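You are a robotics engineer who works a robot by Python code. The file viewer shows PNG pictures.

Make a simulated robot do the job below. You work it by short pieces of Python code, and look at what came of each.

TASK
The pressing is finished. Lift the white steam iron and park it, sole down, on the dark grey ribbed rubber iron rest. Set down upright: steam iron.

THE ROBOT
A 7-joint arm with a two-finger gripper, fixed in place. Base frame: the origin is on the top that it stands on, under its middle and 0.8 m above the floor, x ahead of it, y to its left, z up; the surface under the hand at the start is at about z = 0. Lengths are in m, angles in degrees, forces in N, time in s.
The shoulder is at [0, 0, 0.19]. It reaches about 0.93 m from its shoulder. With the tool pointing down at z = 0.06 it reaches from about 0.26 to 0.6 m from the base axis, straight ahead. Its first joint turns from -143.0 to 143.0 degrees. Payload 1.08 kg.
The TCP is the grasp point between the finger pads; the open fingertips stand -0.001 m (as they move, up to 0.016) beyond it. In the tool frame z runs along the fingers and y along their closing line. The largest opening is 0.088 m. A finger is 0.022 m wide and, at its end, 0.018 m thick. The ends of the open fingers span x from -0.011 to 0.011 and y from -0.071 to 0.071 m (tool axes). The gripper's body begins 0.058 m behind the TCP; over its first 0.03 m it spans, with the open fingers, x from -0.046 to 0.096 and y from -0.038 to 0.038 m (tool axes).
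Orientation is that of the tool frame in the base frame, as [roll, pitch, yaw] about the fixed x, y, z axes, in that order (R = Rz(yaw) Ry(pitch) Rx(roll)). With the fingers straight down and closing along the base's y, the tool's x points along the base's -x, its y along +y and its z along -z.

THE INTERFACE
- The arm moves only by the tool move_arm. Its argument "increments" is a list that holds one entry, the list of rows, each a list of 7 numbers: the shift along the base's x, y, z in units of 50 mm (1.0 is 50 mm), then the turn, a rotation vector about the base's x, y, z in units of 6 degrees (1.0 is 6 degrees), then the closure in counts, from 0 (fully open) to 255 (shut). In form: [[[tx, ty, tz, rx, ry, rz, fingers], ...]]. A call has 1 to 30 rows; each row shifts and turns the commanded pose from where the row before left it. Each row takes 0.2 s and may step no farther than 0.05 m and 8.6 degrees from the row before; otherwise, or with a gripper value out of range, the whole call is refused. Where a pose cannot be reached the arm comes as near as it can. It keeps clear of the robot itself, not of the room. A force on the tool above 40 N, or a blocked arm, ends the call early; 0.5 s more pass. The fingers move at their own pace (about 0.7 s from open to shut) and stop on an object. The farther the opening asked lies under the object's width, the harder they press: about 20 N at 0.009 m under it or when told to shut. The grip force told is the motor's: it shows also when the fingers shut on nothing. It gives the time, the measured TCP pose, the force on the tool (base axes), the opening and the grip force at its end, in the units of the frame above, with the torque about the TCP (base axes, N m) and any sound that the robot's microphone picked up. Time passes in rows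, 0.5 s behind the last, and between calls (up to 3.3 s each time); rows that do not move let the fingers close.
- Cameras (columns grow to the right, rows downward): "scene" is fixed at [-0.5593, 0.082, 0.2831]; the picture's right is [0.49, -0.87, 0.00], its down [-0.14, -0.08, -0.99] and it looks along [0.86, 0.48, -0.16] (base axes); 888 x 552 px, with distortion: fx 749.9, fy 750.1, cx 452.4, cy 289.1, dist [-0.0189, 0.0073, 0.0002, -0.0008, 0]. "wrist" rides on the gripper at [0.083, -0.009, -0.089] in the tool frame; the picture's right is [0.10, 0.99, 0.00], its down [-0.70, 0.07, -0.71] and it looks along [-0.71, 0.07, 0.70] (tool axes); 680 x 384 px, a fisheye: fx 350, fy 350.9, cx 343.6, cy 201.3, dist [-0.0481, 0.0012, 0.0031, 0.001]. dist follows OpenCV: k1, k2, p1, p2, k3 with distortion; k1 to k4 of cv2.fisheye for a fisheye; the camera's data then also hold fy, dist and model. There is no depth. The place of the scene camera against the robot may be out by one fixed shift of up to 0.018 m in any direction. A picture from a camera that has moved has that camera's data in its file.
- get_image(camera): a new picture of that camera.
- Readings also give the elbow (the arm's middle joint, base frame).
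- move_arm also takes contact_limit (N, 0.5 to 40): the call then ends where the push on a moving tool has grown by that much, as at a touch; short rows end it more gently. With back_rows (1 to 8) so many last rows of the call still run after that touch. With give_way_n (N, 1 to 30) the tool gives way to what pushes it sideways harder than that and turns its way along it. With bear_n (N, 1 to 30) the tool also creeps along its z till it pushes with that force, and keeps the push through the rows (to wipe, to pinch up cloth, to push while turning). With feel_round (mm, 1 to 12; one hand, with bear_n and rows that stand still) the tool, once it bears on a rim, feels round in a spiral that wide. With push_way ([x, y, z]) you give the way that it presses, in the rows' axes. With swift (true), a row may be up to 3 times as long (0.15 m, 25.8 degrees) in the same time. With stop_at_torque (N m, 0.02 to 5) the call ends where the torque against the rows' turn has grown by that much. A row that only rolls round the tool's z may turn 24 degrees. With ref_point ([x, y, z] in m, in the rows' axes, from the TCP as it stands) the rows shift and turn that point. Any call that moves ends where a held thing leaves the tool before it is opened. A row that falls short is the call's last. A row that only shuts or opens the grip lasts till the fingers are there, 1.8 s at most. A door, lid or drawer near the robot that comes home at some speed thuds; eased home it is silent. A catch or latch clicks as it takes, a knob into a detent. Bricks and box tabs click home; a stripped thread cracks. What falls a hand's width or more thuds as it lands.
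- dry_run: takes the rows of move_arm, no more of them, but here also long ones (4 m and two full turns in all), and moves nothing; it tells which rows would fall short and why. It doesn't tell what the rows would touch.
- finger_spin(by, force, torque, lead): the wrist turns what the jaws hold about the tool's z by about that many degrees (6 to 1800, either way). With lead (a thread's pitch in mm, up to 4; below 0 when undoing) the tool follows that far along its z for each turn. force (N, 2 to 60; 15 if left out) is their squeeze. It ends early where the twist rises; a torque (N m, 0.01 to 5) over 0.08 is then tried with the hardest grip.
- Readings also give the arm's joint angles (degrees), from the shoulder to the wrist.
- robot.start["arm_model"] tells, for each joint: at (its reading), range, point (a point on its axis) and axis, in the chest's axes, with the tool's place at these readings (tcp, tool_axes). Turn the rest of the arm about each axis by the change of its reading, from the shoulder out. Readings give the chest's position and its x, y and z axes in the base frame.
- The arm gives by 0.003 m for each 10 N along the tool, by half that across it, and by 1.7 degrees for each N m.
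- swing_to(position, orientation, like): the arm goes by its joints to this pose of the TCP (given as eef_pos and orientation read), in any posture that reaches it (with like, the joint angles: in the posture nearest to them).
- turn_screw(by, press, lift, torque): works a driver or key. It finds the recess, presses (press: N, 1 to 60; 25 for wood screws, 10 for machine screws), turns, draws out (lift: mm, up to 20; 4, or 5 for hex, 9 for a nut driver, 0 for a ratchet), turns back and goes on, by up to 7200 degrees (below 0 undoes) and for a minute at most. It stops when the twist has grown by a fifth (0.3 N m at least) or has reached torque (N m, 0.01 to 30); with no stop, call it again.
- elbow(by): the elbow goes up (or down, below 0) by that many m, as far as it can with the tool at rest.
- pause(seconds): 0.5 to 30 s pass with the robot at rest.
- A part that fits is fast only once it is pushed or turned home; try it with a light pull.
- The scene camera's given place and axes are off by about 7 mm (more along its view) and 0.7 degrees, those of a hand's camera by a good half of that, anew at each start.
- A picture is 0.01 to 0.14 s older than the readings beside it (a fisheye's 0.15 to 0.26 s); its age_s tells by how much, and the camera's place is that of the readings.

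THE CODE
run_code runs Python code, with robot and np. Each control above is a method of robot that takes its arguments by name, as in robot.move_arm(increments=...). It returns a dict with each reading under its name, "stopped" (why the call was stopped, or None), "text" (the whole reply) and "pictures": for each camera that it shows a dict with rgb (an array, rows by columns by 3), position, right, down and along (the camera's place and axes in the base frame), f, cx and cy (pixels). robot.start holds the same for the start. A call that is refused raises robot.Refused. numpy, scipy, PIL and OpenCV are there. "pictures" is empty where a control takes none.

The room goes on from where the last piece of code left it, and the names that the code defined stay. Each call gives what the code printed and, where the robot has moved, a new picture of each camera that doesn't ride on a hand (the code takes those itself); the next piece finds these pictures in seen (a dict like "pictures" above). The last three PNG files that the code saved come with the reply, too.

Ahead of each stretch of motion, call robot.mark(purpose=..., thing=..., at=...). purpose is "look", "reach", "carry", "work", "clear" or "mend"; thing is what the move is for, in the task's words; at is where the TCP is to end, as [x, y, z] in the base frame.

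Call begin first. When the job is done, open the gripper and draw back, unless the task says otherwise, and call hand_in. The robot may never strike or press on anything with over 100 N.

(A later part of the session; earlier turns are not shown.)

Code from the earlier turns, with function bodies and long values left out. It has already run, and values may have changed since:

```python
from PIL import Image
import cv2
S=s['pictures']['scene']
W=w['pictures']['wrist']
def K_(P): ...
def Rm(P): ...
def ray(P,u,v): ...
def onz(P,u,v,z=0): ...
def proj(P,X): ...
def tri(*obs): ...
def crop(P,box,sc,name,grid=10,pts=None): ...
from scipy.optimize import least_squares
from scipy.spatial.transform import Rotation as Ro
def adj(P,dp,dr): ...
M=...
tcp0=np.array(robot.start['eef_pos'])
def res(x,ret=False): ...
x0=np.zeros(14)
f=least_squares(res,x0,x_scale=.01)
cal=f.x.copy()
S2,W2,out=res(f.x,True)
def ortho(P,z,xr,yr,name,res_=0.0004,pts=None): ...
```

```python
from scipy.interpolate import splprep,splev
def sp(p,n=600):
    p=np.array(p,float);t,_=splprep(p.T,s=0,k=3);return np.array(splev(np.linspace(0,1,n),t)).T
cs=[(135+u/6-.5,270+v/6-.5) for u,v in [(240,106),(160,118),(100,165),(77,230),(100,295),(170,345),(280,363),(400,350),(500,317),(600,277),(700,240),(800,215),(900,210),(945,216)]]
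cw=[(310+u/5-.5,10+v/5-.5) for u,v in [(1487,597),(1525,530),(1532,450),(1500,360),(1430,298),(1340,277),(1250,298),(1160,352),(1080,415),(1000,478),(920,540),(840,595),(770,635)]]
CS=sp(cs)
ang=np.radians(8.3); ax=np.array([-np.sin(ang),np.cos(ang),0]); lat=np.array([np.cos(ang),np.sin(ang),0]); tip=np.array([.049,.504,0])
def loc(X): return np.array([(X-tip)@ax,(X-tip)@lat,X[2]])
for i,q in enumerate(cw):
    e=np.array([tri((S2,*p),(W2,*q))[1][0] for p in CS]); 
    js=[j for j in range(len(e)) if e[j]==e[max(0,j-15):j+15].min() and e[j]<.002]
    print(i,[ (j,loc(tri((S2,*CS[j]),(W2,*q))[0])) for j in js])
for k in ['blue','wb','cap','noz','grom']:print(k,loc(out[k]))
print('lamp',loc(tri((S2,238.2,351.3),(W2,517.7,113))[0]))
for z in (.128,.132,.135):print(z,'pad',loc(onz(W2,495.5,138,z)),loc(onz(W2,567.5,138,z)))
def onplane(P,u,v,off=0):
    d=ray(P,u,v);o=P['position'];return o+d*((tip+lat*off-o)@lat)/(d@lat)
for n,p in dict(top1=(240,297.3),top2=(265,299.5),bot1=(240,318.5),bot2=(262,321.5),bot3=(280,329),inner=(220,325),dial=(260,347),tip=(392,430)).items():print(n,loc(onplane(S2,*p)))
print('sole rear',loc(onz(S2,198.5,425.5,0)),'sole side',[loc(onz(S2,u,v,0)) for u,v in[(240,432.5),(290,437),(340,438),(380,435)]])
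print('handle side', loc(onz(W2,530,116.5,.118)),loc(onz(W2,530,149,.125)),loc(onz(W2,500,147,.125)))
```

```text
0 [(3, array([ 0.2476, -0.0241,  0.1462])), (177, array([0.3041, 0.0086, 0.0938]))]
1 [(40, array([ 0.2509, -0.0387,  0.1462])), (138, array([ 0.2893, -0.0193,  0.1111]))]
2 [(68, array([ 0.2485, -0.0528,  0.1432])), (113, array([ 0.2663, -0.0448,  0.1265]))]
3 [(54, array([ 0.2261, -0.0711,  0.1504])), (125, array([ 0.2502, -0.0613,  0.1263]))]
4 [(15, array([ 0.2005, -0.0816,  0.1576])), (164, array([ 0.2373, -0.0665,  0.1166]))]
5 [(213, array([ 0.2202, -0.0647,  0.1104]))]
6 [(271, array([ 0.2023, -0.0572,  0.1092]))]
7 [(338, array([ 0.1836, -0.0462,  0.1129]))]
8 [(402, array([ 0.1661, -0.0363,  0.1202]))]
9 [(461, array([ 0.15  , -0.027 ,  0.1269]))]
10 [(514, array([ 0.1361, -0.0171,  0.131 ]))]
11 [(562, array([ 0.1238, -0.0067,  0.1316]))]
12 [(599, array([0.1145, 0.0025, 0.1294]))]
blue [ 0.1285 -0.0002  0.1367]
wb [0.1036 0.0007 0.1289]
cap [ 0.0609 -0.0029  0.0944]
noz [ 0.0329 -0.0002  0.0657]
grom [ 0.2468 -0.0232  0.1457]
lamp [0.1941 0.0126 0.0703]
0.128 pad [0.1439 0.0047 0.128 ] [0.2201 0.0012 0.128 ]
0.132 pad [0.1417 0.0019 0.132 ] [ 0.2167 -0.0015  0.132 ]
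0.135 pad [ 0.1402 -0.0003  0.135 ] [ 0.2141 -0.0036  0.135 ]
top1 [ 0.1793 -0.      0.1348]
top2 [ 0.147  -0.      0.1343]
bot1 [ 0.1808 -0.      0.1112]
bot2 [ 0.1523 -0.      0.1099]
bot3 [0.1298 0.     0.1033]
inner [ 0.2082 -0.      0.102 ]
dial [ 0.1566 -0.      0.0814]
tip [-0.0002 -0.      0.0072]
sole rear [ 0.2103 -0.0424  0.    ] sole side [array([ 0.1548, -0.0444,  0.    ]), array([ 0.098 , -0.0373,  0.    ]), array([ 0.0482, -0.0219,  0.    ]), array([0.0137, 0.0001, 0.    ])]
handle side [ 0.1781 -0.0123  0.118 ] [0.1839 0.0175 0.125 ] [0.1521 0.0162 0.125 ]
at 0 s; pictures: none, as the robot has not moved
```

```python
def Rof(o): return Ro.from_euler('xyz',o,degrees=True)
def down(yaw): return Rof([180,0,yaw])
def glob(s,l,z): return tip+ax*s+lat*l+np.array([0,0,z])
def rows_from(poses,grips):
    R=[]
    for (p0,r0),(p1,r1),g in zip(poses[:-1],poses[1:],grips):
        R.append([*((p1-p0)/.05),*(np.degrees((r1*r0.inv()).as_rotvec())/6),g])
    return [[float(v) for v in r] for r in R]
def ease(n):
    t=np.linspace(0,1,n+1);return t*t*(3-2*t)
def line(p0,r0,p1,r1,n,g0,g1,via=None):
    rv=(r1*r0.inv()).as_rotvec();P=[]
    for t in ease(n):
        p=p0+(p1-p0)*t if via is None else (1-t)**2*p0+2*t*(1-t)*via+t*t*p1
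        P.append((p,Ro.from_rotvec(rv*t)*r0))
    return rows_from(P,[round(g) for g in np.linspace(g0,g1,n+1)[1:]])
p0=np.array(robot.start['eef_pos']);r0=Rof(robot.start['orientation'])
pre=glob(.19,.002,.18)
rows=line(p0,r0,pre,down(98.3),16,0,125)
print(robot.dry_run(increments=[rows])['text'])
rc=np.array([.0983,.3942,0]);ra=np.radians(6.2);rax=np.array([np.cos(ra),np.sin(ra),0]);rlat=np.array([-np.sin(ra),np.cos(ra),0])
P=[(p0,r0),(pre,down(98.3)),(glob(.155,.002,.11),down(98.3)),(glob(.155,.002,.16),down(98.3)),(rc-rax*.04+[0,0,.16],down(186.2)),(rc-rax*.04+[0,0,.115],down(186.2))]
for k in (3,6):print(robot.dry_run(increments=[rows_from(P[:k],[125]*5)])['text'])
```

```text
would fall short: row 8, 9, 10, 11, 12, 13, 14, 15 (row 8: the arm can't take that pose from this posture; short by 0.019 m and 8.0 degrees; no clear posture reaches the last pose from here; it does with the tool turned by [30.0, 4.0, 0.0] degrees about the base axes)
would fall short: row 1, 2 (row 1: the arm would meet the robot's body; short by 0.12 m and 49.0 degrees; no clear posture reaches the last pose from here; it does with the tool turned by [18.0, 24.0, 0.0] degrees about the base axes)
would fall short: row 1, 2, 3, 4, 5 (row 1: the arm would meet the robot's body; short by 0.12 m and 49.0 degrees; no clear posture reaches the last pose from here; it does with the tool turned by [-15.0, -2.0, 0.0] degrees about the base axes)
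at 0 s; pictures: scene
```

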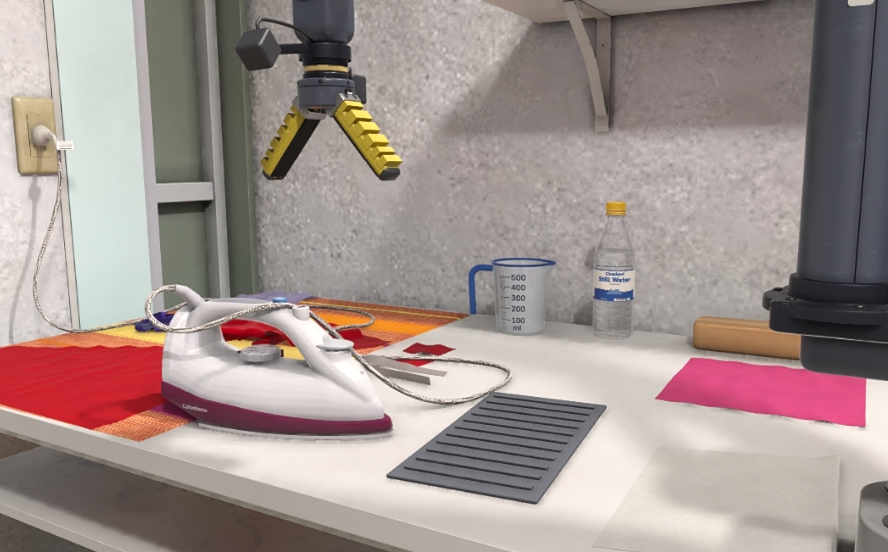

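```python
def tilt(a,yaw=98.3): return Ro.from_rotvec(lat*np.radians(a))*down(yaw)
for yaw in (98.3,278.3):
  for a in (10,15,20,25,30,40):
    for s_,z in ((.19,.16),(.16,.11)):
        t=robot.dry_run(increments=[line(p0,r0,glob(s_,.002,z),tilt(a,yaw),8,0,125)])['text']
        print(yaw,a,s_,z,t[:230])
```

```text
98.3 10 0.19 0.16 would fall short: row 5, 6, 7, 8 (row 5: the arm would meet the robot's body; short by 0.026 m and 11.0 degrees; no clear posture reaches the last pose from here; it does with the tool turned by [30.0, 4.0, 0.0] degrees about the 
98.3 10 0.16 0.11 would fall short: row 6, 7, 8 (row 6: the arm would meet the robot's body; short by 0.012 m and 5.0 degrees; no clear posture reaches the last pose from here; it does with the tool turned by [9.0, 12.0, 2.0] degrees about the base
98.3 15 0.19 0.16 would fall short: row 5, 6, 7, 8 (row 5: the arm would meet the robot's body; short by 0.008 m and 3.0 degrees; no clear posture reaches the last pose from here; it does with the tool turned by [15.0, 2.0, 0.0] degrees about the b
98.3 15 0.16 0.11 would fall short: row 8 (row 8: the arm can't take that pose from this posture; short by 0.009 m and 4.0 degrees; no clear posture reaches the last pose from here; it does with the tool turned by [9.0, 12.0, 3.0] degrees about the
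98.3 20 0.19 0.16 would fall short: row 6, 7, 8 (row 6: the arm would meet the robot's body; short by 0.006 m and 3.0 degrees; no clear posture reaches the last pose from here; it does with the tool turned by [9.0, 11.0, 4.0] degrees about the base
98.3 20 0.16 0.11 every row is in reach
98.3 25 0.19 0.16 would fall short: row 8 (row 8: the arm would meet the robot's body; short by 0.007 m and 3.0 degrees; no clear posture reaches the last pose from here; it does with the tool turned by [9.0, 11.0, 5.0] degrees about the base axes)
98.3 25 0.16 0.11 every row is in reach
98.3 30 0.19 0.16 every row is in reach
98.3 30 0.16 0.11 every row is in reach
98.3 40 0.19 0.16 every row is in reach
98.3 40 0.16 0.11 every row is in reach
278.3 10 0.19 0.16 would fall short: row 5, 6, 7, 8 (row 5: the arm would meet the robot's body; short by 0.022 m and 11.0 degrees; no clear posture reaches the last pose from here; it does with the tool turned by [30.0, 4.0, 0.0] degrees about the 
278.3 10 0.16 0.11 would fall short: row 6, 7, 8 (row 6: the arm would meet the robot's body; short by 0.008 m and 3.0 degrees; no clear posture reaches the last pose from here; it does with the tool turned by [9.0, 12.0, 2.0] degrees about the base
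278.3 15 0.19 0.16 would fall short: row 6, 7, 8 (row 6: the arm would meet the robot's body; short by 0.03 m and 14.0 degrees; no clear posture reaches the last pose from here; it does with the tool turned by [15.0, 2.0, 0.0] degrees about the base
278.3 15 0.16 0.11 would fall short: row 8 (row 8: the arm would meet the robot's body; short by 0.008 m and 4.0 degrees; no clear posture reaches the last pose from here; it does with the tool turned by [9.0, 12.0, 3.0] degrees about the base axes)
278.3 20 0.19 0.16 would fall short: row 7, 8 (row 7: the arm would meet the robot's body; short by 0.024 m and 12.0 degrees; no clear posture reaches the last pose from here; it does with the tool turned by [9.0, 11.0, 4.0] degrees about the base a
278.3 20 0.16 0.11 every row is in reach
278.3 25 0.19 0.16 every row is in reach
278.3 25 0.16 0.11 every row is in reach
278.3 30 0.19 0.16 every row is in reach
278.3 30 0.16 0.11 every row is in reach
278.3 40 0.19 0.16 every row is in reach
278.3 40 0.16 0.11 every row is in reach
at 0 s; pictures: scene
```

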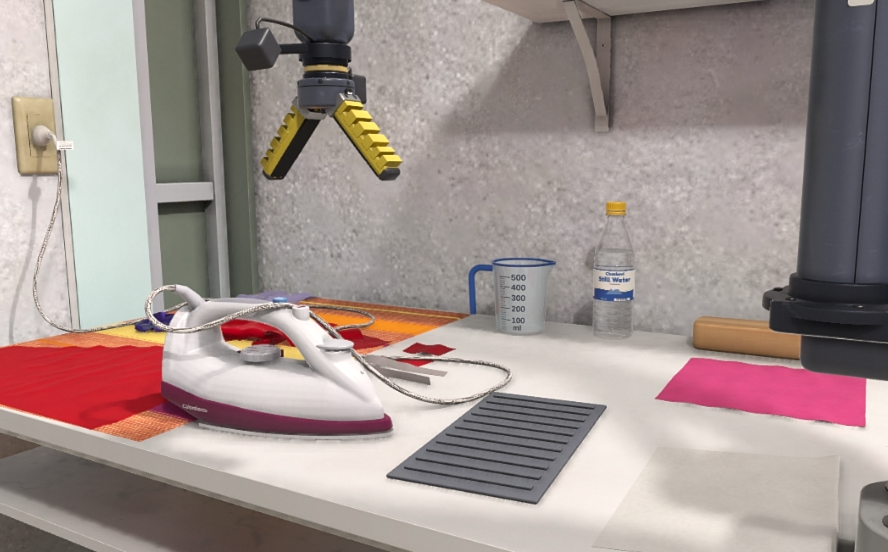

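```python
def chain(keys,ns):
    P=[keys[0]]
    for (a,ra_),(b,rb),n in zip(keys[:-1],keys[1:],ns):
        rv=(rb*ra_.inv()).as_rotvec()
        for t in np.linspace(0,1,n+1)[1:]:P.append((a+(b-a)*t,Ro.from_rotvec(rv*t)*ra_))
    return P
def Rz(d):return Ro.from_euler('z',d,degrees=True)
for yaw in (98.3,278.3):
  for a in (22,25,28,30,35):
    r=tilt(a,yaw);r2=Rz(87.9)*r
    keys=[(p0,r0),(glob(.175,.002,.16),r),(glob(.185,.002,.125),r),(glob(.16,.002,.11),r),(glob(.16,.002,.16),r),(rc-rax*.045+[0,0,.16],r2),(rc-rax*.045+[0,0,.115],r2),(rc-rax*.0+[0,0,.23],r2)]
    print(yaw,a,robot.dry_run(increments=[rows_from(chain(keys,[8,2,1,2,10,2,3]),[125]*30)])['text'])
```

```text
98.3 22 would fall short: row 10 (row 10: the arm would meet the robot's body; short by 0.019 m and 0.0 degrees; another posture of the arm reaches the last pose)
98.3 25 every row is in reach
98.3 28 every row is in reach
98.3 30 every row is in reach
98.3 35 every row is in reach
278.3 22 would fall short: row 10 (row 10: the arm would meet the robot's body; short by 0.017 m and 0.0 degrees; another posture of the arm reaches the last pose)
278.3 25 every row is in reach
278.3 28 every row is in reach
278.3 30 every row is in reach
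278.3 35 every row is in reach
at 0 s; pictures: scene
```

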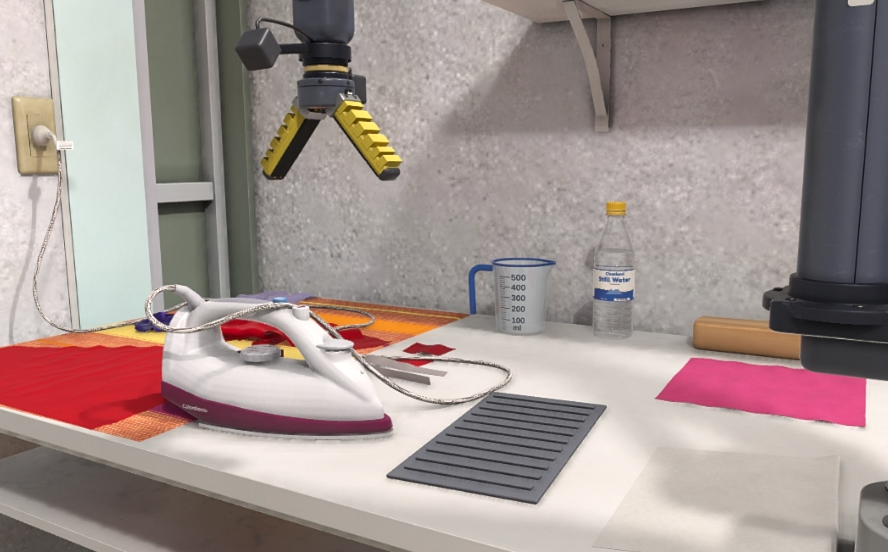

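```python
RG=tilt(28)
pre=glob(.178,.002,.168)
rows=line(p0,r0,pre,RG,16,0,125,via=glob(.125,-.004,.235))
t=robot.dry_run(increments=[rows])['text'];print(t)
def wpic():
    P=robot.get_image(camera='wrist')['pictures']['wrist'];return P,adj(P,cal[6:9],cal[9:12])
def spic():
    P=robot.get_image(camera='scene')['pictures']['scene'];return P,adj(P,cal[:3],cal[3:6])
if t.startswith('every'):
    robot.mark(purpose='reach',thing='white steam iron',at=[float(v) for v in pre])
    m=robot.move_arm(increments=[rows]);print(m['text'])
    Wb,Wb2=wpic();Sb,Sb2=spic()
    crop(Wb2,(0,0,680,384),2,'a.png',grid=20,pts=[out[k] for k in ('blue','wb','cap','noz')]);crop(Sb2,(120,150,420,445),4,'b.png')
```

```text
every row is in reach
time: 2.9
eef_pos: [0.0222, 0.6499, 0.2007]
orientation: [175.9, -21.0, 120.8]
ft_force: [0.5, 0.1, -0.4]
ft_torque: [0.0, 0.03, 0.05]
gripper_width: 0.0544
grip_force: 2.8
joint angles: [-79.5, 24.5, -3.6, 4.6, 10.9, 22.8, 144.5]
elbow: [0.0393, 0.3913, 0.4311]
joints allow a turn about the tool's z of: [0.0, -320.0]
chest position: [0.0003, -0.0, 0.2752]
chest axes: [[1.0, 0.0, 0.0], [0.0, 1.0, 0.0], [0.0, 0.0, 1.0]]
stops so far: 1
stopped in row 13: the arm was blocked (arm near the robot's body); the commanded pose is now the measured one
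at 3 s; pictures: scene, a.png, b.png
```

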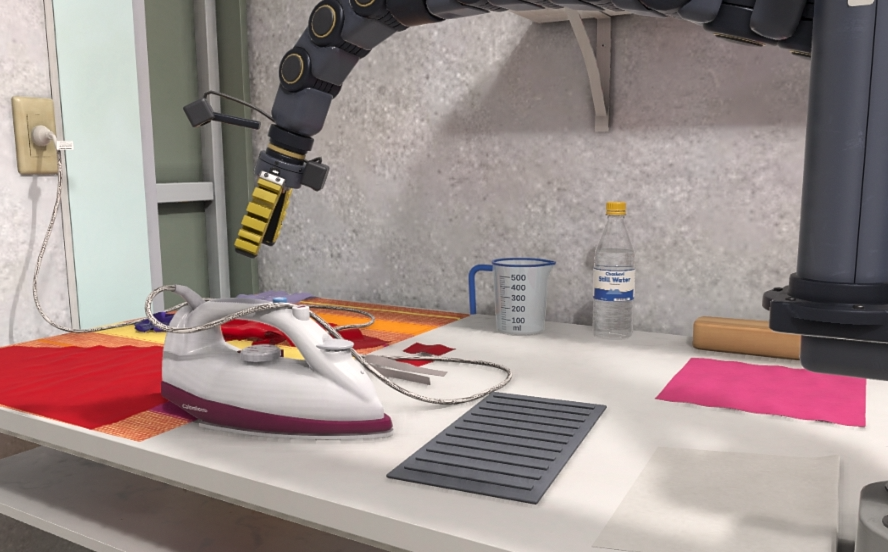

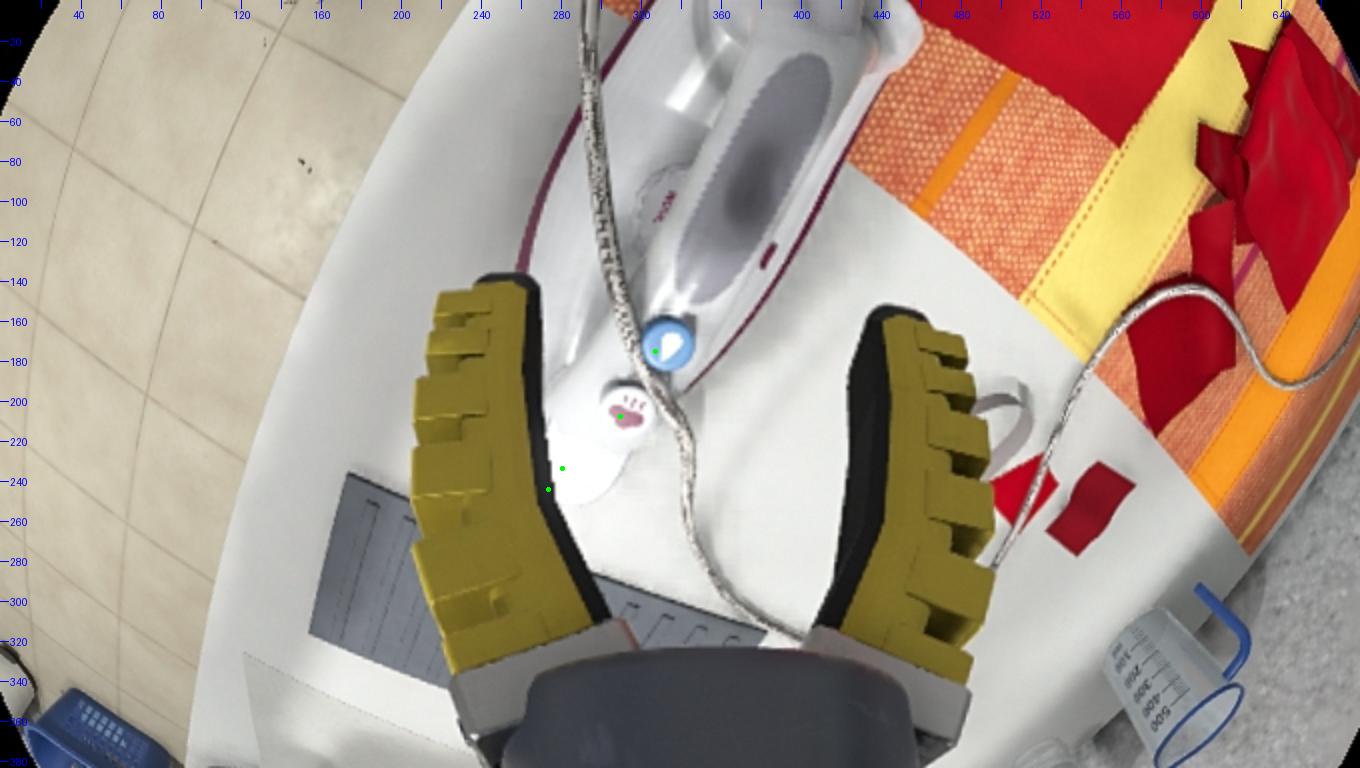

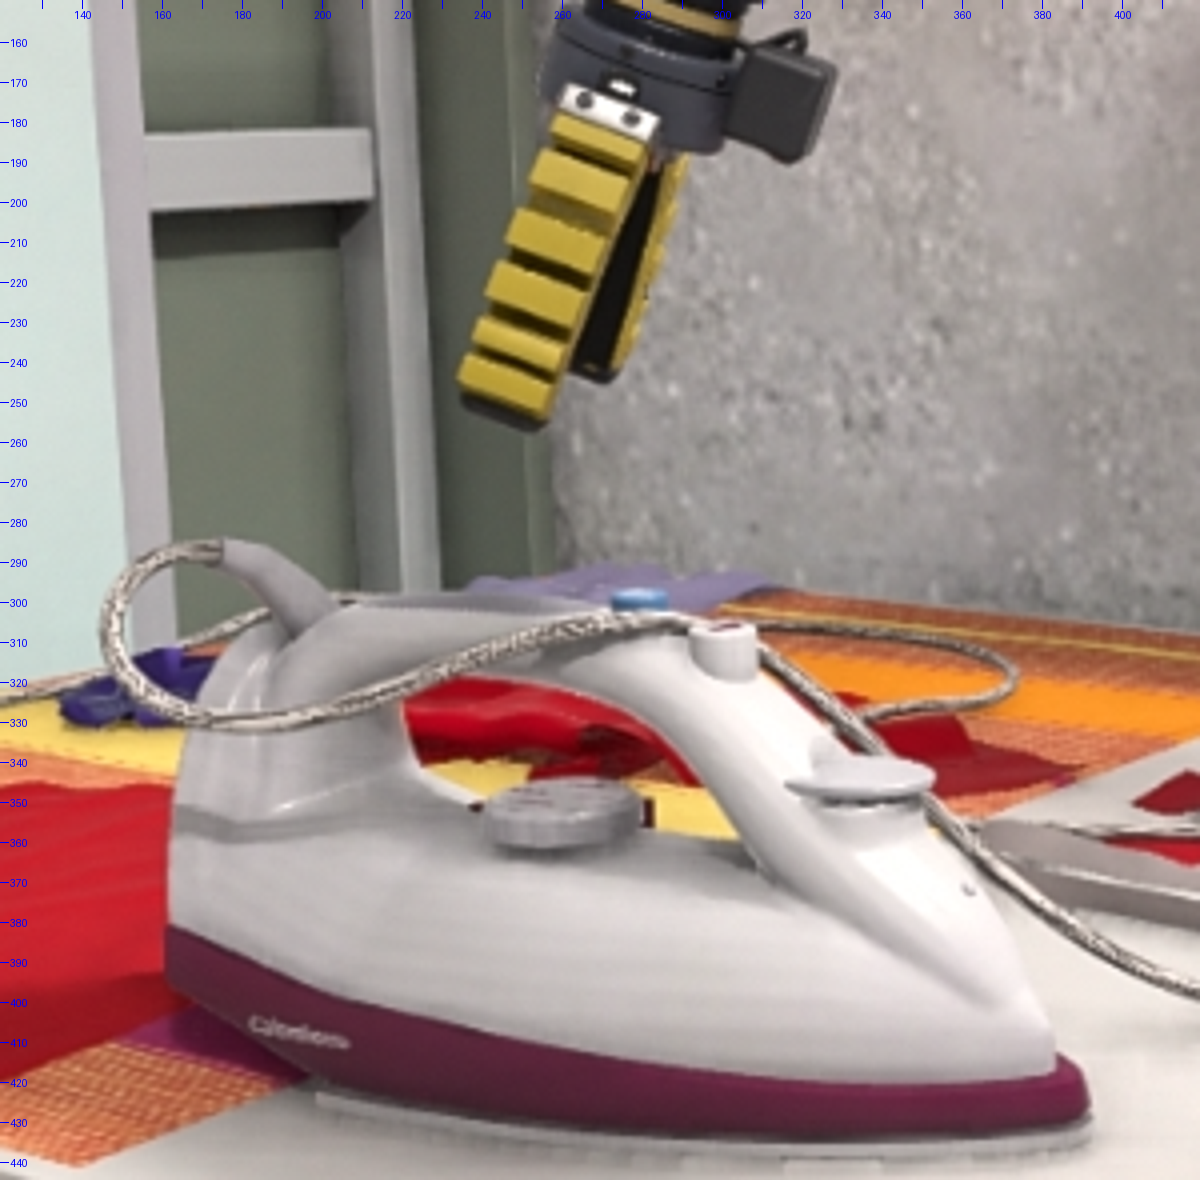

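```python
def cur(m): return np.array(m['eef_pos']),Rof(m['orientation'])
p1,r1=cur(m)
print(loc(p1), r1.as_matrix())
for a in (25,28,32,36):
  for yaw in (98.3,278.3):
    r=tilt(a,yaw);r2=Rz(87.9)*r
    keys=[(p1,r1),(glob(.175,.002,.16),r),(glob(.185,.002,.125),r),(glob(.163,.002,.11),r),(glob(.163,.002,.15),r),(rc-rax*.045+[0,0,.15],r2),(rc-rax*.045+[0,0,.115],r2),(rc-rax*.0+[0,0,.23],r2)]
    print(yaw,a,robot.dry_run(increments=[rows_from(chain(keys,[8,2,1,2,10,2,3]),[125]*30)])['text'])
z=r1.as_matrix()[:,2]
print(robot.dry_run(increments=[[[0,0,0,*map(float,z*.5),100]]*9])['text'])
print(robot.dry_run(increments=[[[0,0,0,*map(float,-z*2),100]]*26])['text'])
```

```text
[ 0.1482 -0.0055  0.2007] [[-0.478   0.8699 -0.1216]
 [ 0.8019  0.4887  0.3436]
 [ 0.3584  0.0667 -0.9312]]
98.3 25 every row is in reach
278.3 25 every row is in reach
98.3 28 every row is in reach
278.3 28 every row is in reach
98.3 32 every row is in reach
278.3 32 every row is in reach
98.3 36 every row is in reach
278.3 36 every row is in reach
every row is in reach
every row is in reach
at 3 s; pictures: scene
```

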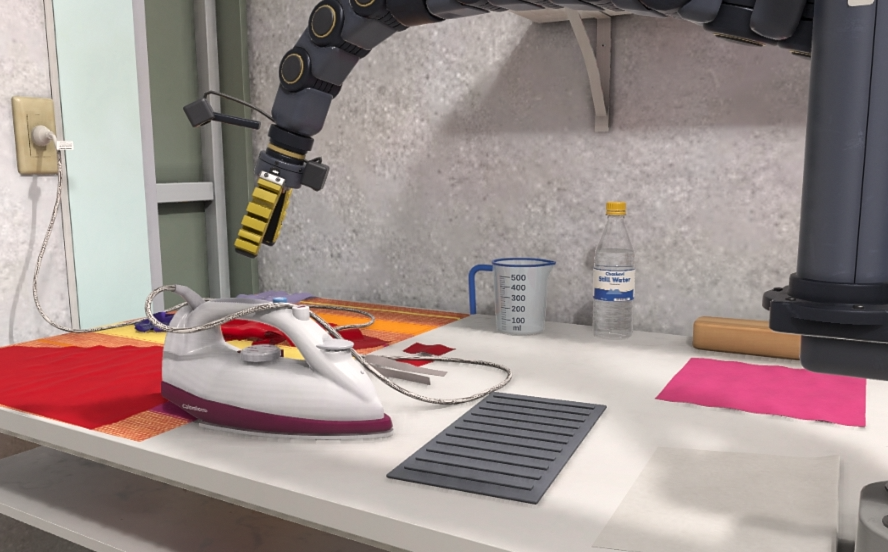

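```python
AM=robot.start['arm_model'];CH=np.array(robot.start['chest position'])
def fk(q):
    R=np.eye(3);t=np.zeros(3)
    for qi,a,p,x in zip(q,AM['at'],AM['point'],AM['axis']):
        Ri=Ro.from_rotvec(np.array(x)*np.radians(qi-a)).as_matrix();p=np.array(p)
        t=t+R@(p-Ri@p);R=R@Ri
    return R@np.array(AM['tcp'])+t+CH,Ro.from_matrix(R@np.array(AM['tool_axes']).T)
q1=np.array(m['joint angles']);print(fk(q1)[0],fk(q1)[1].as_euler('xyz',degrees=True))
rg=np.array(AM['range'])
def ik(p,r,q):
    def e(x):
        a,b=fk(x);return np.r_[(a-p)*1000,(b*r.inv()).as_rotvec()*300,(x-q)*.02]
    f=least_squares(e,q,bounds=(rg[:,0],rg[:,1]));return f.x,np.linalg.norm(f.fun[:6])
for a in (25,28,31,34,38):
    for s_,z_ in ((.178,.168),(.18,.14),(.18,.12),(.163,.11),(.163,.15)):
        q,e=ik(glob(s_,.002,z_),tilt(a),q1);print(a,s_,z_,q.round(1),round(e,1))
    r=tilt(a)
    for p,rr in chain([(glob(.163,.002,.15),r),(rc-rax*.045+[0,0,.15],Rz(87.9)*r),(rc-rax*.045+[0,0,.115],Rz(87.9)*r)],[6,1]):q,e=ik(p,rr,q)
    print('  place',q.round(1),round(e,1))
for k,uv in dict(blue=(334,171.5),wb=(313.5,205)).items():
    X,e=tri((S2,*M[k][0]),(W2,*M[k][1]),(Wb2,*uv));print(k,loc(X),e,loc(onz(Wb2,*uv,out[k][2])))
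print('pad',loc(onz(Wb2,349,151,.132)),loc(onz(Wb2,407,27,.132)))
print('D',onz(Wb2,174,236,.004),'C',onz(Wb2,154,316,.004))
```

```text
[0.0098 0.6197 0.1682] [175.8847 -21.0308 120.7611]
25 0.178 0.168 [-82.5  28.4  -1.6  -2.8   5.5  26.4 167.9] 28.2
25 0.18 0.14 [-82.5  29.3  -1.7  -2.8   5.4  25.3 167.6] 32.9
25 0.18 0.12 [-82.5  30.   -1.7  -2.8   5.3  24.6 167.4] 35.9
25 0.163 0.11 [-82.1  30.4  -1.7  -2.8   5.5  24.6 166.9] 22.7
25 0.163 0.15 [-82.1  29.   -1.6  -2.8   5.6  26.1 167.3] 16.9
  place [-71.3  21.2   5.1  20.3  20.9  17.   41. ] 0.0
28 0.178 0.168 [-82.3  28.5  -1.6  -2.8   6.3  25.5 167.4] 21.6
28 0.18 0.14 [-82.3  29.5  -1.6  -2.8   6.2  24.4 167.1] 26.5
28 0.18 0.12 [-82.3  30.2  -1.6  -2.8   6.1  23.6 166.9] 29.6
28 0.163 0.11 [-81.9  30.6  -1.6  -2.8   6.3  23.6 166.3] 16.5
28 0.163 0.15 [-82.   29.2  -1.6  -2.8   6.4  25.2 166.8] 10.3
  place [-69.5  21.5   4.5  20.   23.6  18.   38.5] 0.0
31 0.178 0.168 [-82.1  28.7  -1.5  -2.8   7.1  24.5 166.9] 15.1
31 0.18 0.14 [-82.1  29.7  -1.5  -2.8   7.   23.4 166.5] 20.3
31 0.18 0.12 [-82.1  30.4  -1.6  -2.8   7.   22.7 166.3] 23.6
31 0.163 0.11 [-81.7  30.8  -1.5  -2.8   7.3  22.6 165.6] 10.5
31 0.163 0.15 [-81.8  29.3  -1.5  -2.7   7.3  24.2 166.2] 3.9
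  place [-65.1  21.8   1.5  19.9  29.3  19.   35.4] 0.0
34 0.178 0.168 [-81.9  28.9  -1.5  -2.7   8.   23.5 166.3] 8.9
34 0.18 0.14 [-81.9  29.8  -1.5  -2.7   8.   22.4 165.9] 14.4
34 0.18 0.12 [-81.9  30.6  -1.5  -2.7   8.   21.7 165.5] 17.8
34 0.163 0.11 [-81.5  31.   -1.5  -2.7   8.4  21.6 164.8] 4.8
34 0.163 0.15 [-84.3  28.2   0.6  -0.1   9.3  21.  163. ] 0.0
  place [-75.8  22.   12.2  18.6  17.5  20.7  37.6] 0.0
38 0.178 0.168 [-81.7  29.1  -1.3  -2.7   9.4  22.2 165.2] 1.0
38 0.18 0.14 [-81.6  30.1  -1.4  -2.7   9.4  21.1 164.7] 6.9
38 0.18 0.12 [-81.6  30.8  -1.4  -2.7   9.5  20.3 164.3] 10.6
38 0.163 0.11 [-83.7  29.9   0.6   0.   11.9  18.  160.4] 0.0
38 0.163 0.15 [-84.1  26.9   0.9   3.2  12.4  16.8 159. ] 0.0
  place [-81.9  22.2  18.3  17.2  12.9  23.1  37.3] 0.0
blue [0.1304 0.0022 0.1351] [0.001051362703949505, 0.0013078812993377342, 0.0009659587032898881] [0.1318 0.0022 0.1367]
wb [0.1047 0.0021 0.1279] [0.0007214083127552435, 0.0009152207821002886, 0.0007835819753891818] [0.106  0.0019 0.1289]
pad [0.1445 0.0055 0.132 ] [0.2194 0.0022 0.132 ]
D [-0.0397  0.4487  0.004 ] C [-0.0253  0.3116  0.004 ]
at 3 s; pictures: none, as the robot has not moved
```

```python
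RG=tilt(31)
pre=glob(.181,.003,.16)
rows=line(p1,r1,pre,RG,9,100,135)
t=robot.dry_run(increments=[rows])['text'];print(t)
print('dial',loc(tri((S2,260,348),(W2,491.5,104.5))[0]))
if t.startswith('every'):
    robot.mark(purpose='reach',thing='white steam iron',at=[float(v) for v in pre])
    m=robot.move_arm(increments=[rows]);print(m['text'])
    Wc,Wc2=wpic();Sc,Sc2=spic()
    pts=[glob(s_,l_,.121) for s_ in (.15,.16,.17,.18,.19) for l_ in (-.012,.003,.018)]
    crop(Wc2,(140,0,540,384),3,'a.png',grid=20,pts=pts);crop(Sc2,(120,150,420,445),4,'b.png',pts=[m['eef_pos']])
```

```text
every row is in reach
dial [ 0.1562 -0.0006  0.0804]
time: 4.1
eef_pos: [0.0227, 0.6546, 0.1919]
orientation: [176.5, -22.6, 116.9]
ft_force: [-0.5, 0.3, 0.1]
ft_torque: [0.02, 0.03, 0.0]
gripper_width: 0.0499
grip_force: 3.2
joint angles: [-80.2, 24.7, -3.2, 4.9, 10.9, 21.7, 147.7]
elbow: [0.0398, 0.3908, 0.4241]
joints allow a turn about the tool's z of: [0.0, -330.0]
chest position: [0.0003, -0.0, 0.2752]
chest axes: [[1.0, 0.0, 0.0], [0.0, 1.0, 0.0], [0.0, 0.0, 1.0]]
stops so far: 2
stopped in row 4: the arm was blocked (arm near the robot's body); the commanded pose is now the measured one
at 4 s; pictures: scene, a.png, b.png
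```

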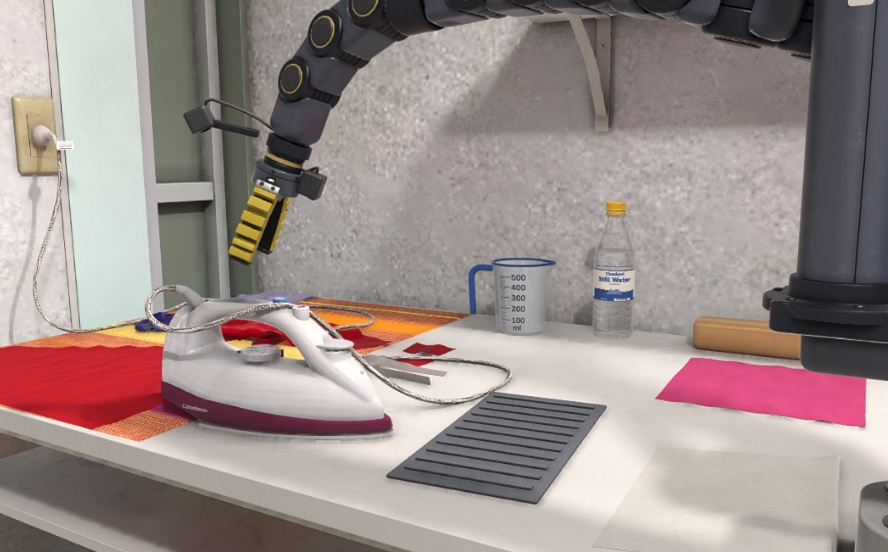

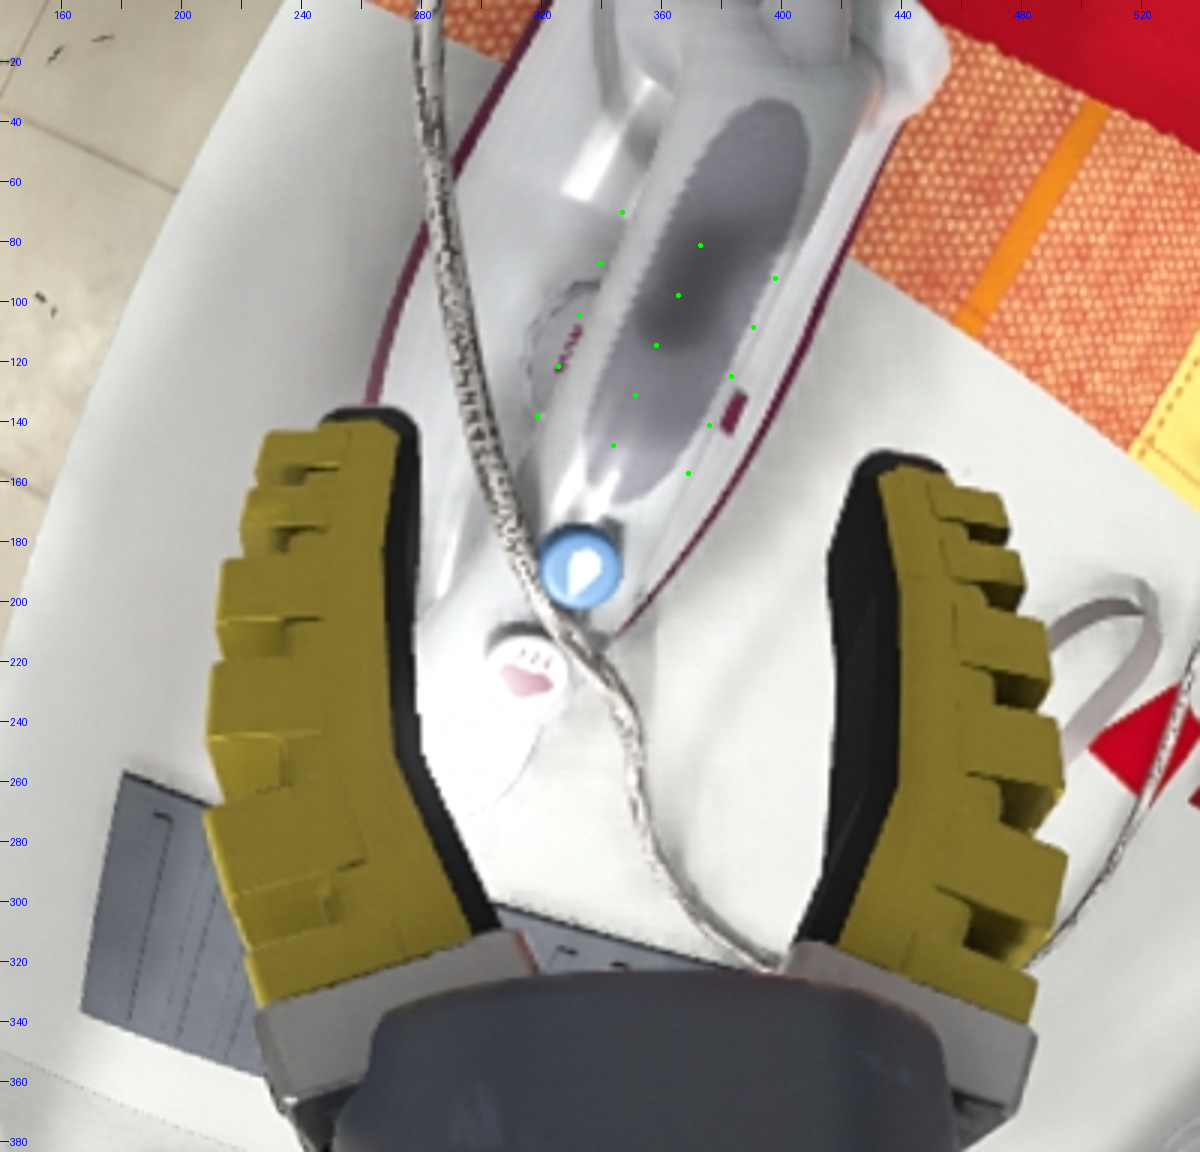

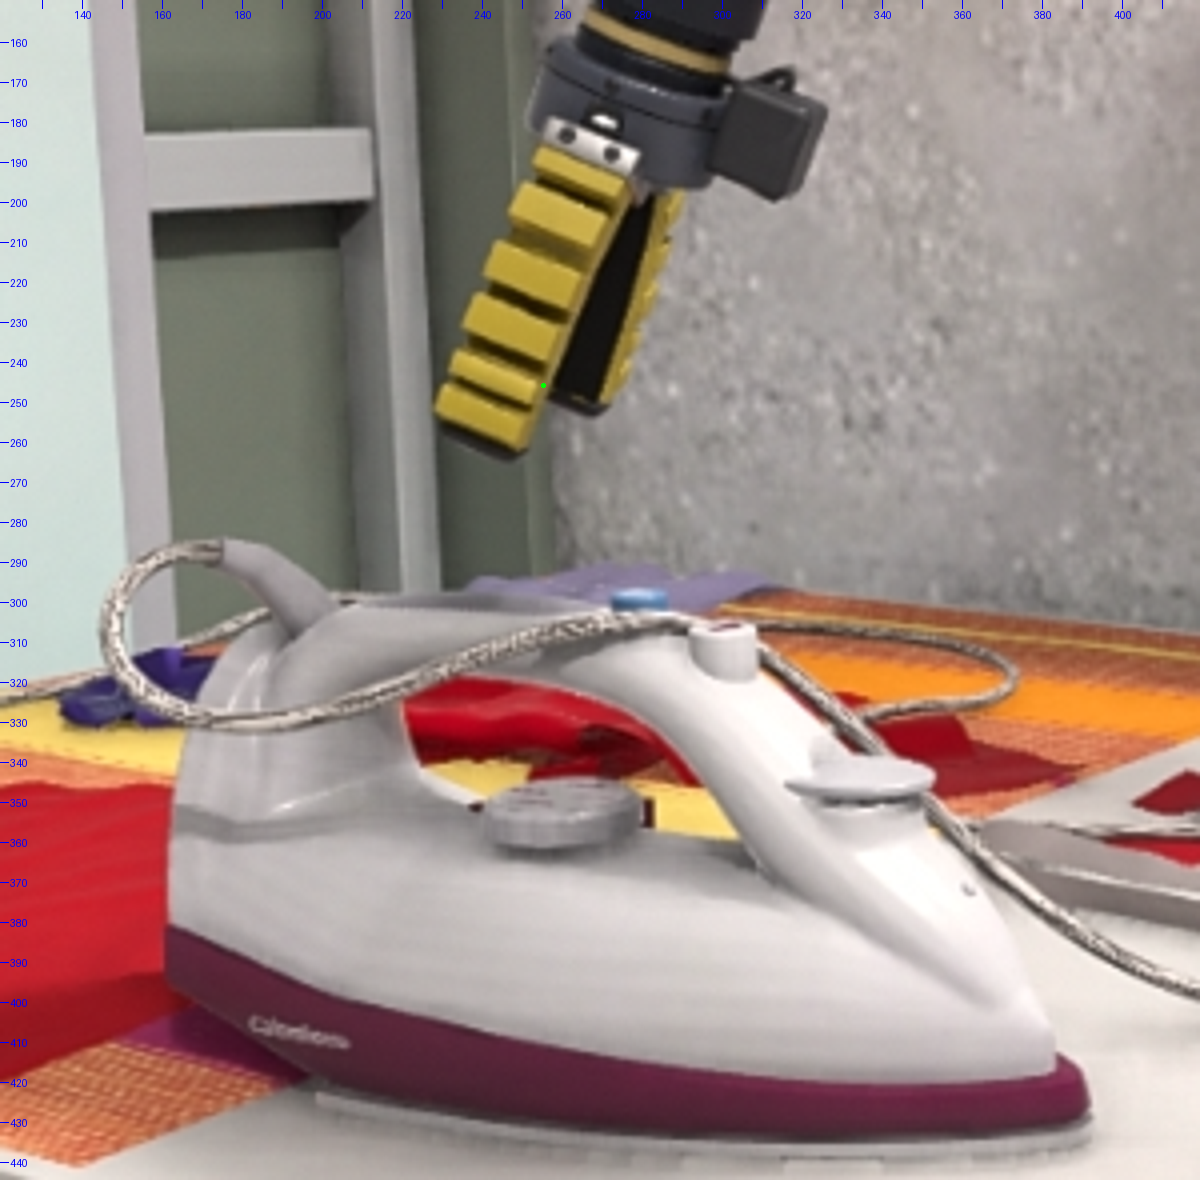

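```python
def fk(q,full=False):
    q=np.radians(q);d=.056
    R=Ro.from_euler('z',-q[0]).as_matrix();p=np.array([0,0,.2752]);pts=[p]
    def st(axn,a,L):
        nonlocal R,p
        R=R@Ro.from_euler(axn,a).as_matrix();p=p+R[:,2]*L;pts.append(p)
    for i in range(3):st('y',q[1],d)
    for i in range(2):st('x',q[2],d)
    for i in range(4):st('y',q[3],d)
    st('z',q[4],.0537)
    for i in range(2):st('y',q[5],d)
    st('y',q[5],.06);st('z',q[6],.1149)
    return (np.array(pts)) if full else (p,Ro.from_matrix(R)*ROFF)
ROFF=Ro.identity();a,b=fk(AM['at']);ROFF=b.inv()*Ro.from_matrix(np.array(AM['tool_axes']).T);print(a,ROFF.as_euler('xyz',degrees=True))
q2=np.array(m['joint angles'])
for q in (q1,q2):print(fk(q)[0],fk(q)[1].as_euler('xyz',degrees=True))
p2,r2=cur(m)
for a in (22,25,28,31,34,38,42):
    for s_,z_ in ((.181,.16),(.185,.125),(.168,.106),(.168,.15)):
        q,e=ik(glob(s_,.003,z_),tilt(a),q2)
        t=robot.dry_run(increments=[line(p2,r2,glob(s_,.003,z_),tilt(a),8,135,135)])['text']
        print(a,s_,z_,q.round(1),round(e,1),t[:90])
```

```text
[-0.0221  0.5167  0.2611] [-0.0214 -0.0028 -0.0081]
[0.0225 0.6488 0.2005] [175.8754 -21.0111 120.7601]
[0.0221 0.6547 0.1931] [176.5274 -22.6177 116.9296]
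22 0.181 0.16 [-86.5  31.9   0.2  -5.1   4.6  27.6 168.1] 2.1 would fall short: row 7 (row 7: the arm would meet the robot's body; short by 0.004 m and 
22 0.185 0.125 [-86.6  33.2   0.2  -5.    4.7  26.2 167.9] 4.4 would fall short: row 6, 7 (row 6: the arm would meet the robot's body; short by 0.008 m a
22 0.168 0.106 [-86.2  29.5   0.2   2.2   5.3  20.4 166. ] 0.0 every row is in reach
22 0.168 0.15 [-85.6  28.   -0.2   2.    5.   22.2 166.7] 0.0 every row is in reach
25 0.181 0.16 [-85.9  28.5  -0.    0.9   5.7  22.1 166.6] 0.0 every row is in reach
25 0.185 0.125 [-86.5  30.5   0.3  -0.3   5.8  21.8 166.4] 0.0 every row is in reach
25 0.168 0.106 [-85.6  28.   -0.1   4.9   6.7  17.3 164.5] 0.0 every row is in reach
25 0.168 0.15 [-84.9  26.5  -0.6   4.9   6.4  18.9 165.5] 0.0 every row is in reach
28 0.181 0.16 [-85.2  26.8  -0.4   4.1   7.1  18.6 165.2] 0.0 every row is in reach
28 0.185 0.125 [-86.   28.6   0.    3.2   7.2  18.  164.8] 0.0 every row is in reach
28 0.168 0.106 [-85.   27.   -0.4   7.    8.7  14.6 162.7] 0.0 every row is in reach
28 0.168 0.15 [-84.3  25.4  -0.9   7.    8.2  16.2 163.9] 0.0 every row is in reach
31 0.181 0.16 [-84.6  25.7  -0.7   6.4   9.   15.8 163.4] 0.0 every row is in reach
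31 0.185 0.125 [-85.3  27.4  -0.3   5.6   9.1  15.1 162.8] 0.0 every row is in reach
31 0.168 0.106 [-84.3  26.2  -0.8   8.8  11.4  12.1 160.2] 0.0 every row is in reach
31 0.168 0.15 [-83.7  24.6  -1.1   8.9  10.6  13.7 161.7] 0.0 every row is in reach
34 0.181 0.16 [-84.   24.8  -1.    8.3  11.6  13.2 161. ] 0.0 every row is in reach
34 0.185 0.125 [-84.6  26.5  -0.6   7.6  11.8  12.5 160.3] 0.0 every row is in reach
34 0.168 0.106 [-83.4  25.6  -1.2  10.3  15.2   9.8 156.6] 0.0 every row is in reach
34 0.168 0.15 [-83.4  23.9  -1.3  10.4  13.8  11.3 158.5] 0.0 every row is in reach
38 0.181 0.16 [-83.5  23.9  -1.2  10.3  16.5  10.2 156.2] 0.0 every row is in reach
38 0.185 0.125 [-83.1  25.7  -1.5   9.6  17.3   9.4 155.4] 0.0 every row is in reach
38 0.168 0.106 [-81.2  25.   -2.7  12.   23.8   7.  149.1] 0.0 every row is in reach
38 0.168 0.15 [-83.5  23.2  -1.   12.3  20.1   8.5 151.8] 0.0 every row is in reach
42 0.181 0.16 [-83.3  23.3  -1.2  12.1  24.9   7.4 147.7] 0.0 every row is in reach
42 0.185 0.125 [-78.9  25.1  -4.5  11.2  26.8   6.6 148.2] 0.0 every row is in reach
42 0.168 0.106 [-65.4  25.1 -14.6  11.9  33.2   5.1 149.2] 0.0 every row is in reach
42 0.168 0.15 [-87.5  22.6   2.4  13.8  29.4   6.1 139.1] 0.0 every row is in reach
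at 4 s; pictures: scene
```

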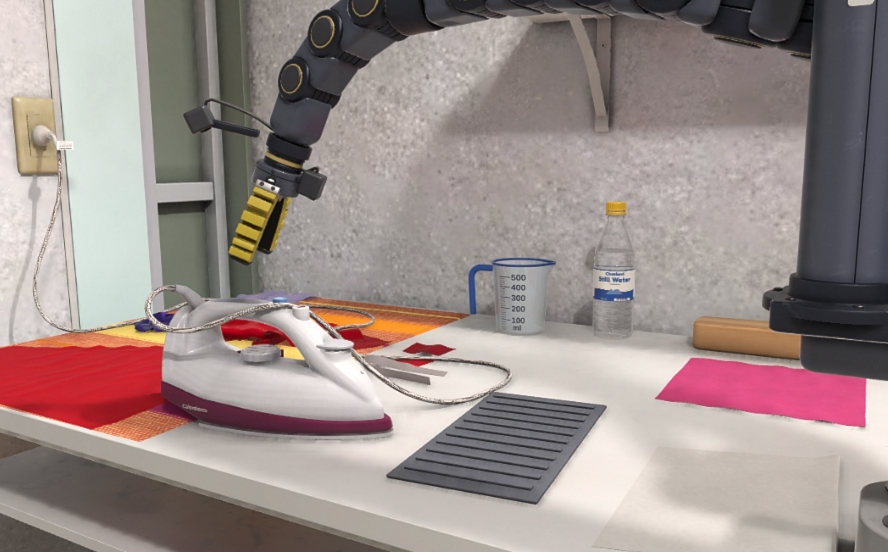

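```python
im=np.hstack([S['rgb'][:,640:],Sb['rgb'][:,640:],Sc['rgb'][:,640:]]).astype(float)
im=(255*(im/255)**.6).astype(np.uint8)
Image.fromarray(im).resize((im.shape[1]*2,im.shape[0]*2),Image.BICUBIC).save('a.png')
pts=fk(q2,True);print(pts);print(proj(S2,pts))
z=r2.as_matrix()[:,2]
for d in (10,20,24,30,40):print(d,robot.dry_run(increments=[[[0,0,0,*map(float,z*d/6),110]]])['text'])
print({k:v for k,v in m.items() if k not in('text','pictures')})
```

```text
[[0.     0.     0.2752]
 [0.004  0.0231 0.3261]
 [0.0112 0.065  0.3625]
 [0.0204 0.118  0.3779]
 [0.0265 0.1716 0.3932]
 [0.0294 0.2254 0.4084]
 [0.0326 0.2803 0.419 ]
 [0.0359 0.3358 0.4249]
 [0.0395 0.3917 0.426 ]
 [0.0431 0.4475 0.4222]
 [0.0467 0.5009 0.4187]
 [0.0467 0.5516 0.3949]
 [0.0431 0.59   0.3543]
 [0.0359 0.6122 0.299 ]
 [0.0221 0.6547 0.1931]]
[[1048.8689  160.9392]
 [1009.3981   74.1772]
 [ 931.673    18.8208]
 [ 839.0169    4.5969]
 [ 755.7817   -8.6547]
 [ 679.6486  -21.1971]
 [ 608.9067  -25.9234]
 [ 543.8164  -23.8328]
 [ 484.4361  -15.8825]
 [ 430.675    -2.9567]
 [ 383.61      8.4034]
 [ 341.1229   39.8167]
 [ 309.5649   84.9701]
 [ 290.0867  141.6712]
 [ 254.7432  244.8589]]
10 every row is in reach
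20 every row is in reach
24 every row is in reach
30 would fall short: row 1 (row 1: the arm would meet the robot's body; short by 0.0 m and 5.0 degrees; another posture of the arm reaches the last pose)
40 would fall short: row 1 (row 1: the arm would meet the robot's body; short by 0.0 m and 16.0 degrees; another posture of the arm reaches the last pose)
{'stopped': "stopped in row 4: the arm was blocked (arm near the robot's body); the commanded pose is now the measured one", 'time': 4.1, 'eef_pos': [0.0227, 0.6546, 0.1919], 'orientation': [176.5, -22.6, 116.9], 'ft_force': [-0.5, 0.3, 0.1], 'ft_torque': [0.02, 0.03, 0.0], 'gripper_width': 0.0499, 'grip_force': 3.2, 'joint angles': [-80.2, 24.7, -3.2, 4.9, 10.9, 21.7, 147.7], 'elbow': [0.0398, 0.3908, 0.4241], "joints allow a turn about the tool's z of": [0.0, -330.0], 'chest position': [0.0003, -0.0, 0.2752], 'chest axes': [[1.0, 0.0, 0.0], [0.0, 1.0, 0.0], [0.0, 0.0, 1.0]], 'stops so far': 2, 'stopped in row 4': "the arm was blocked (arm near the robot's body); the commanded pose is now the measured one"}
at 4 s; pictures: scene, a.png
```

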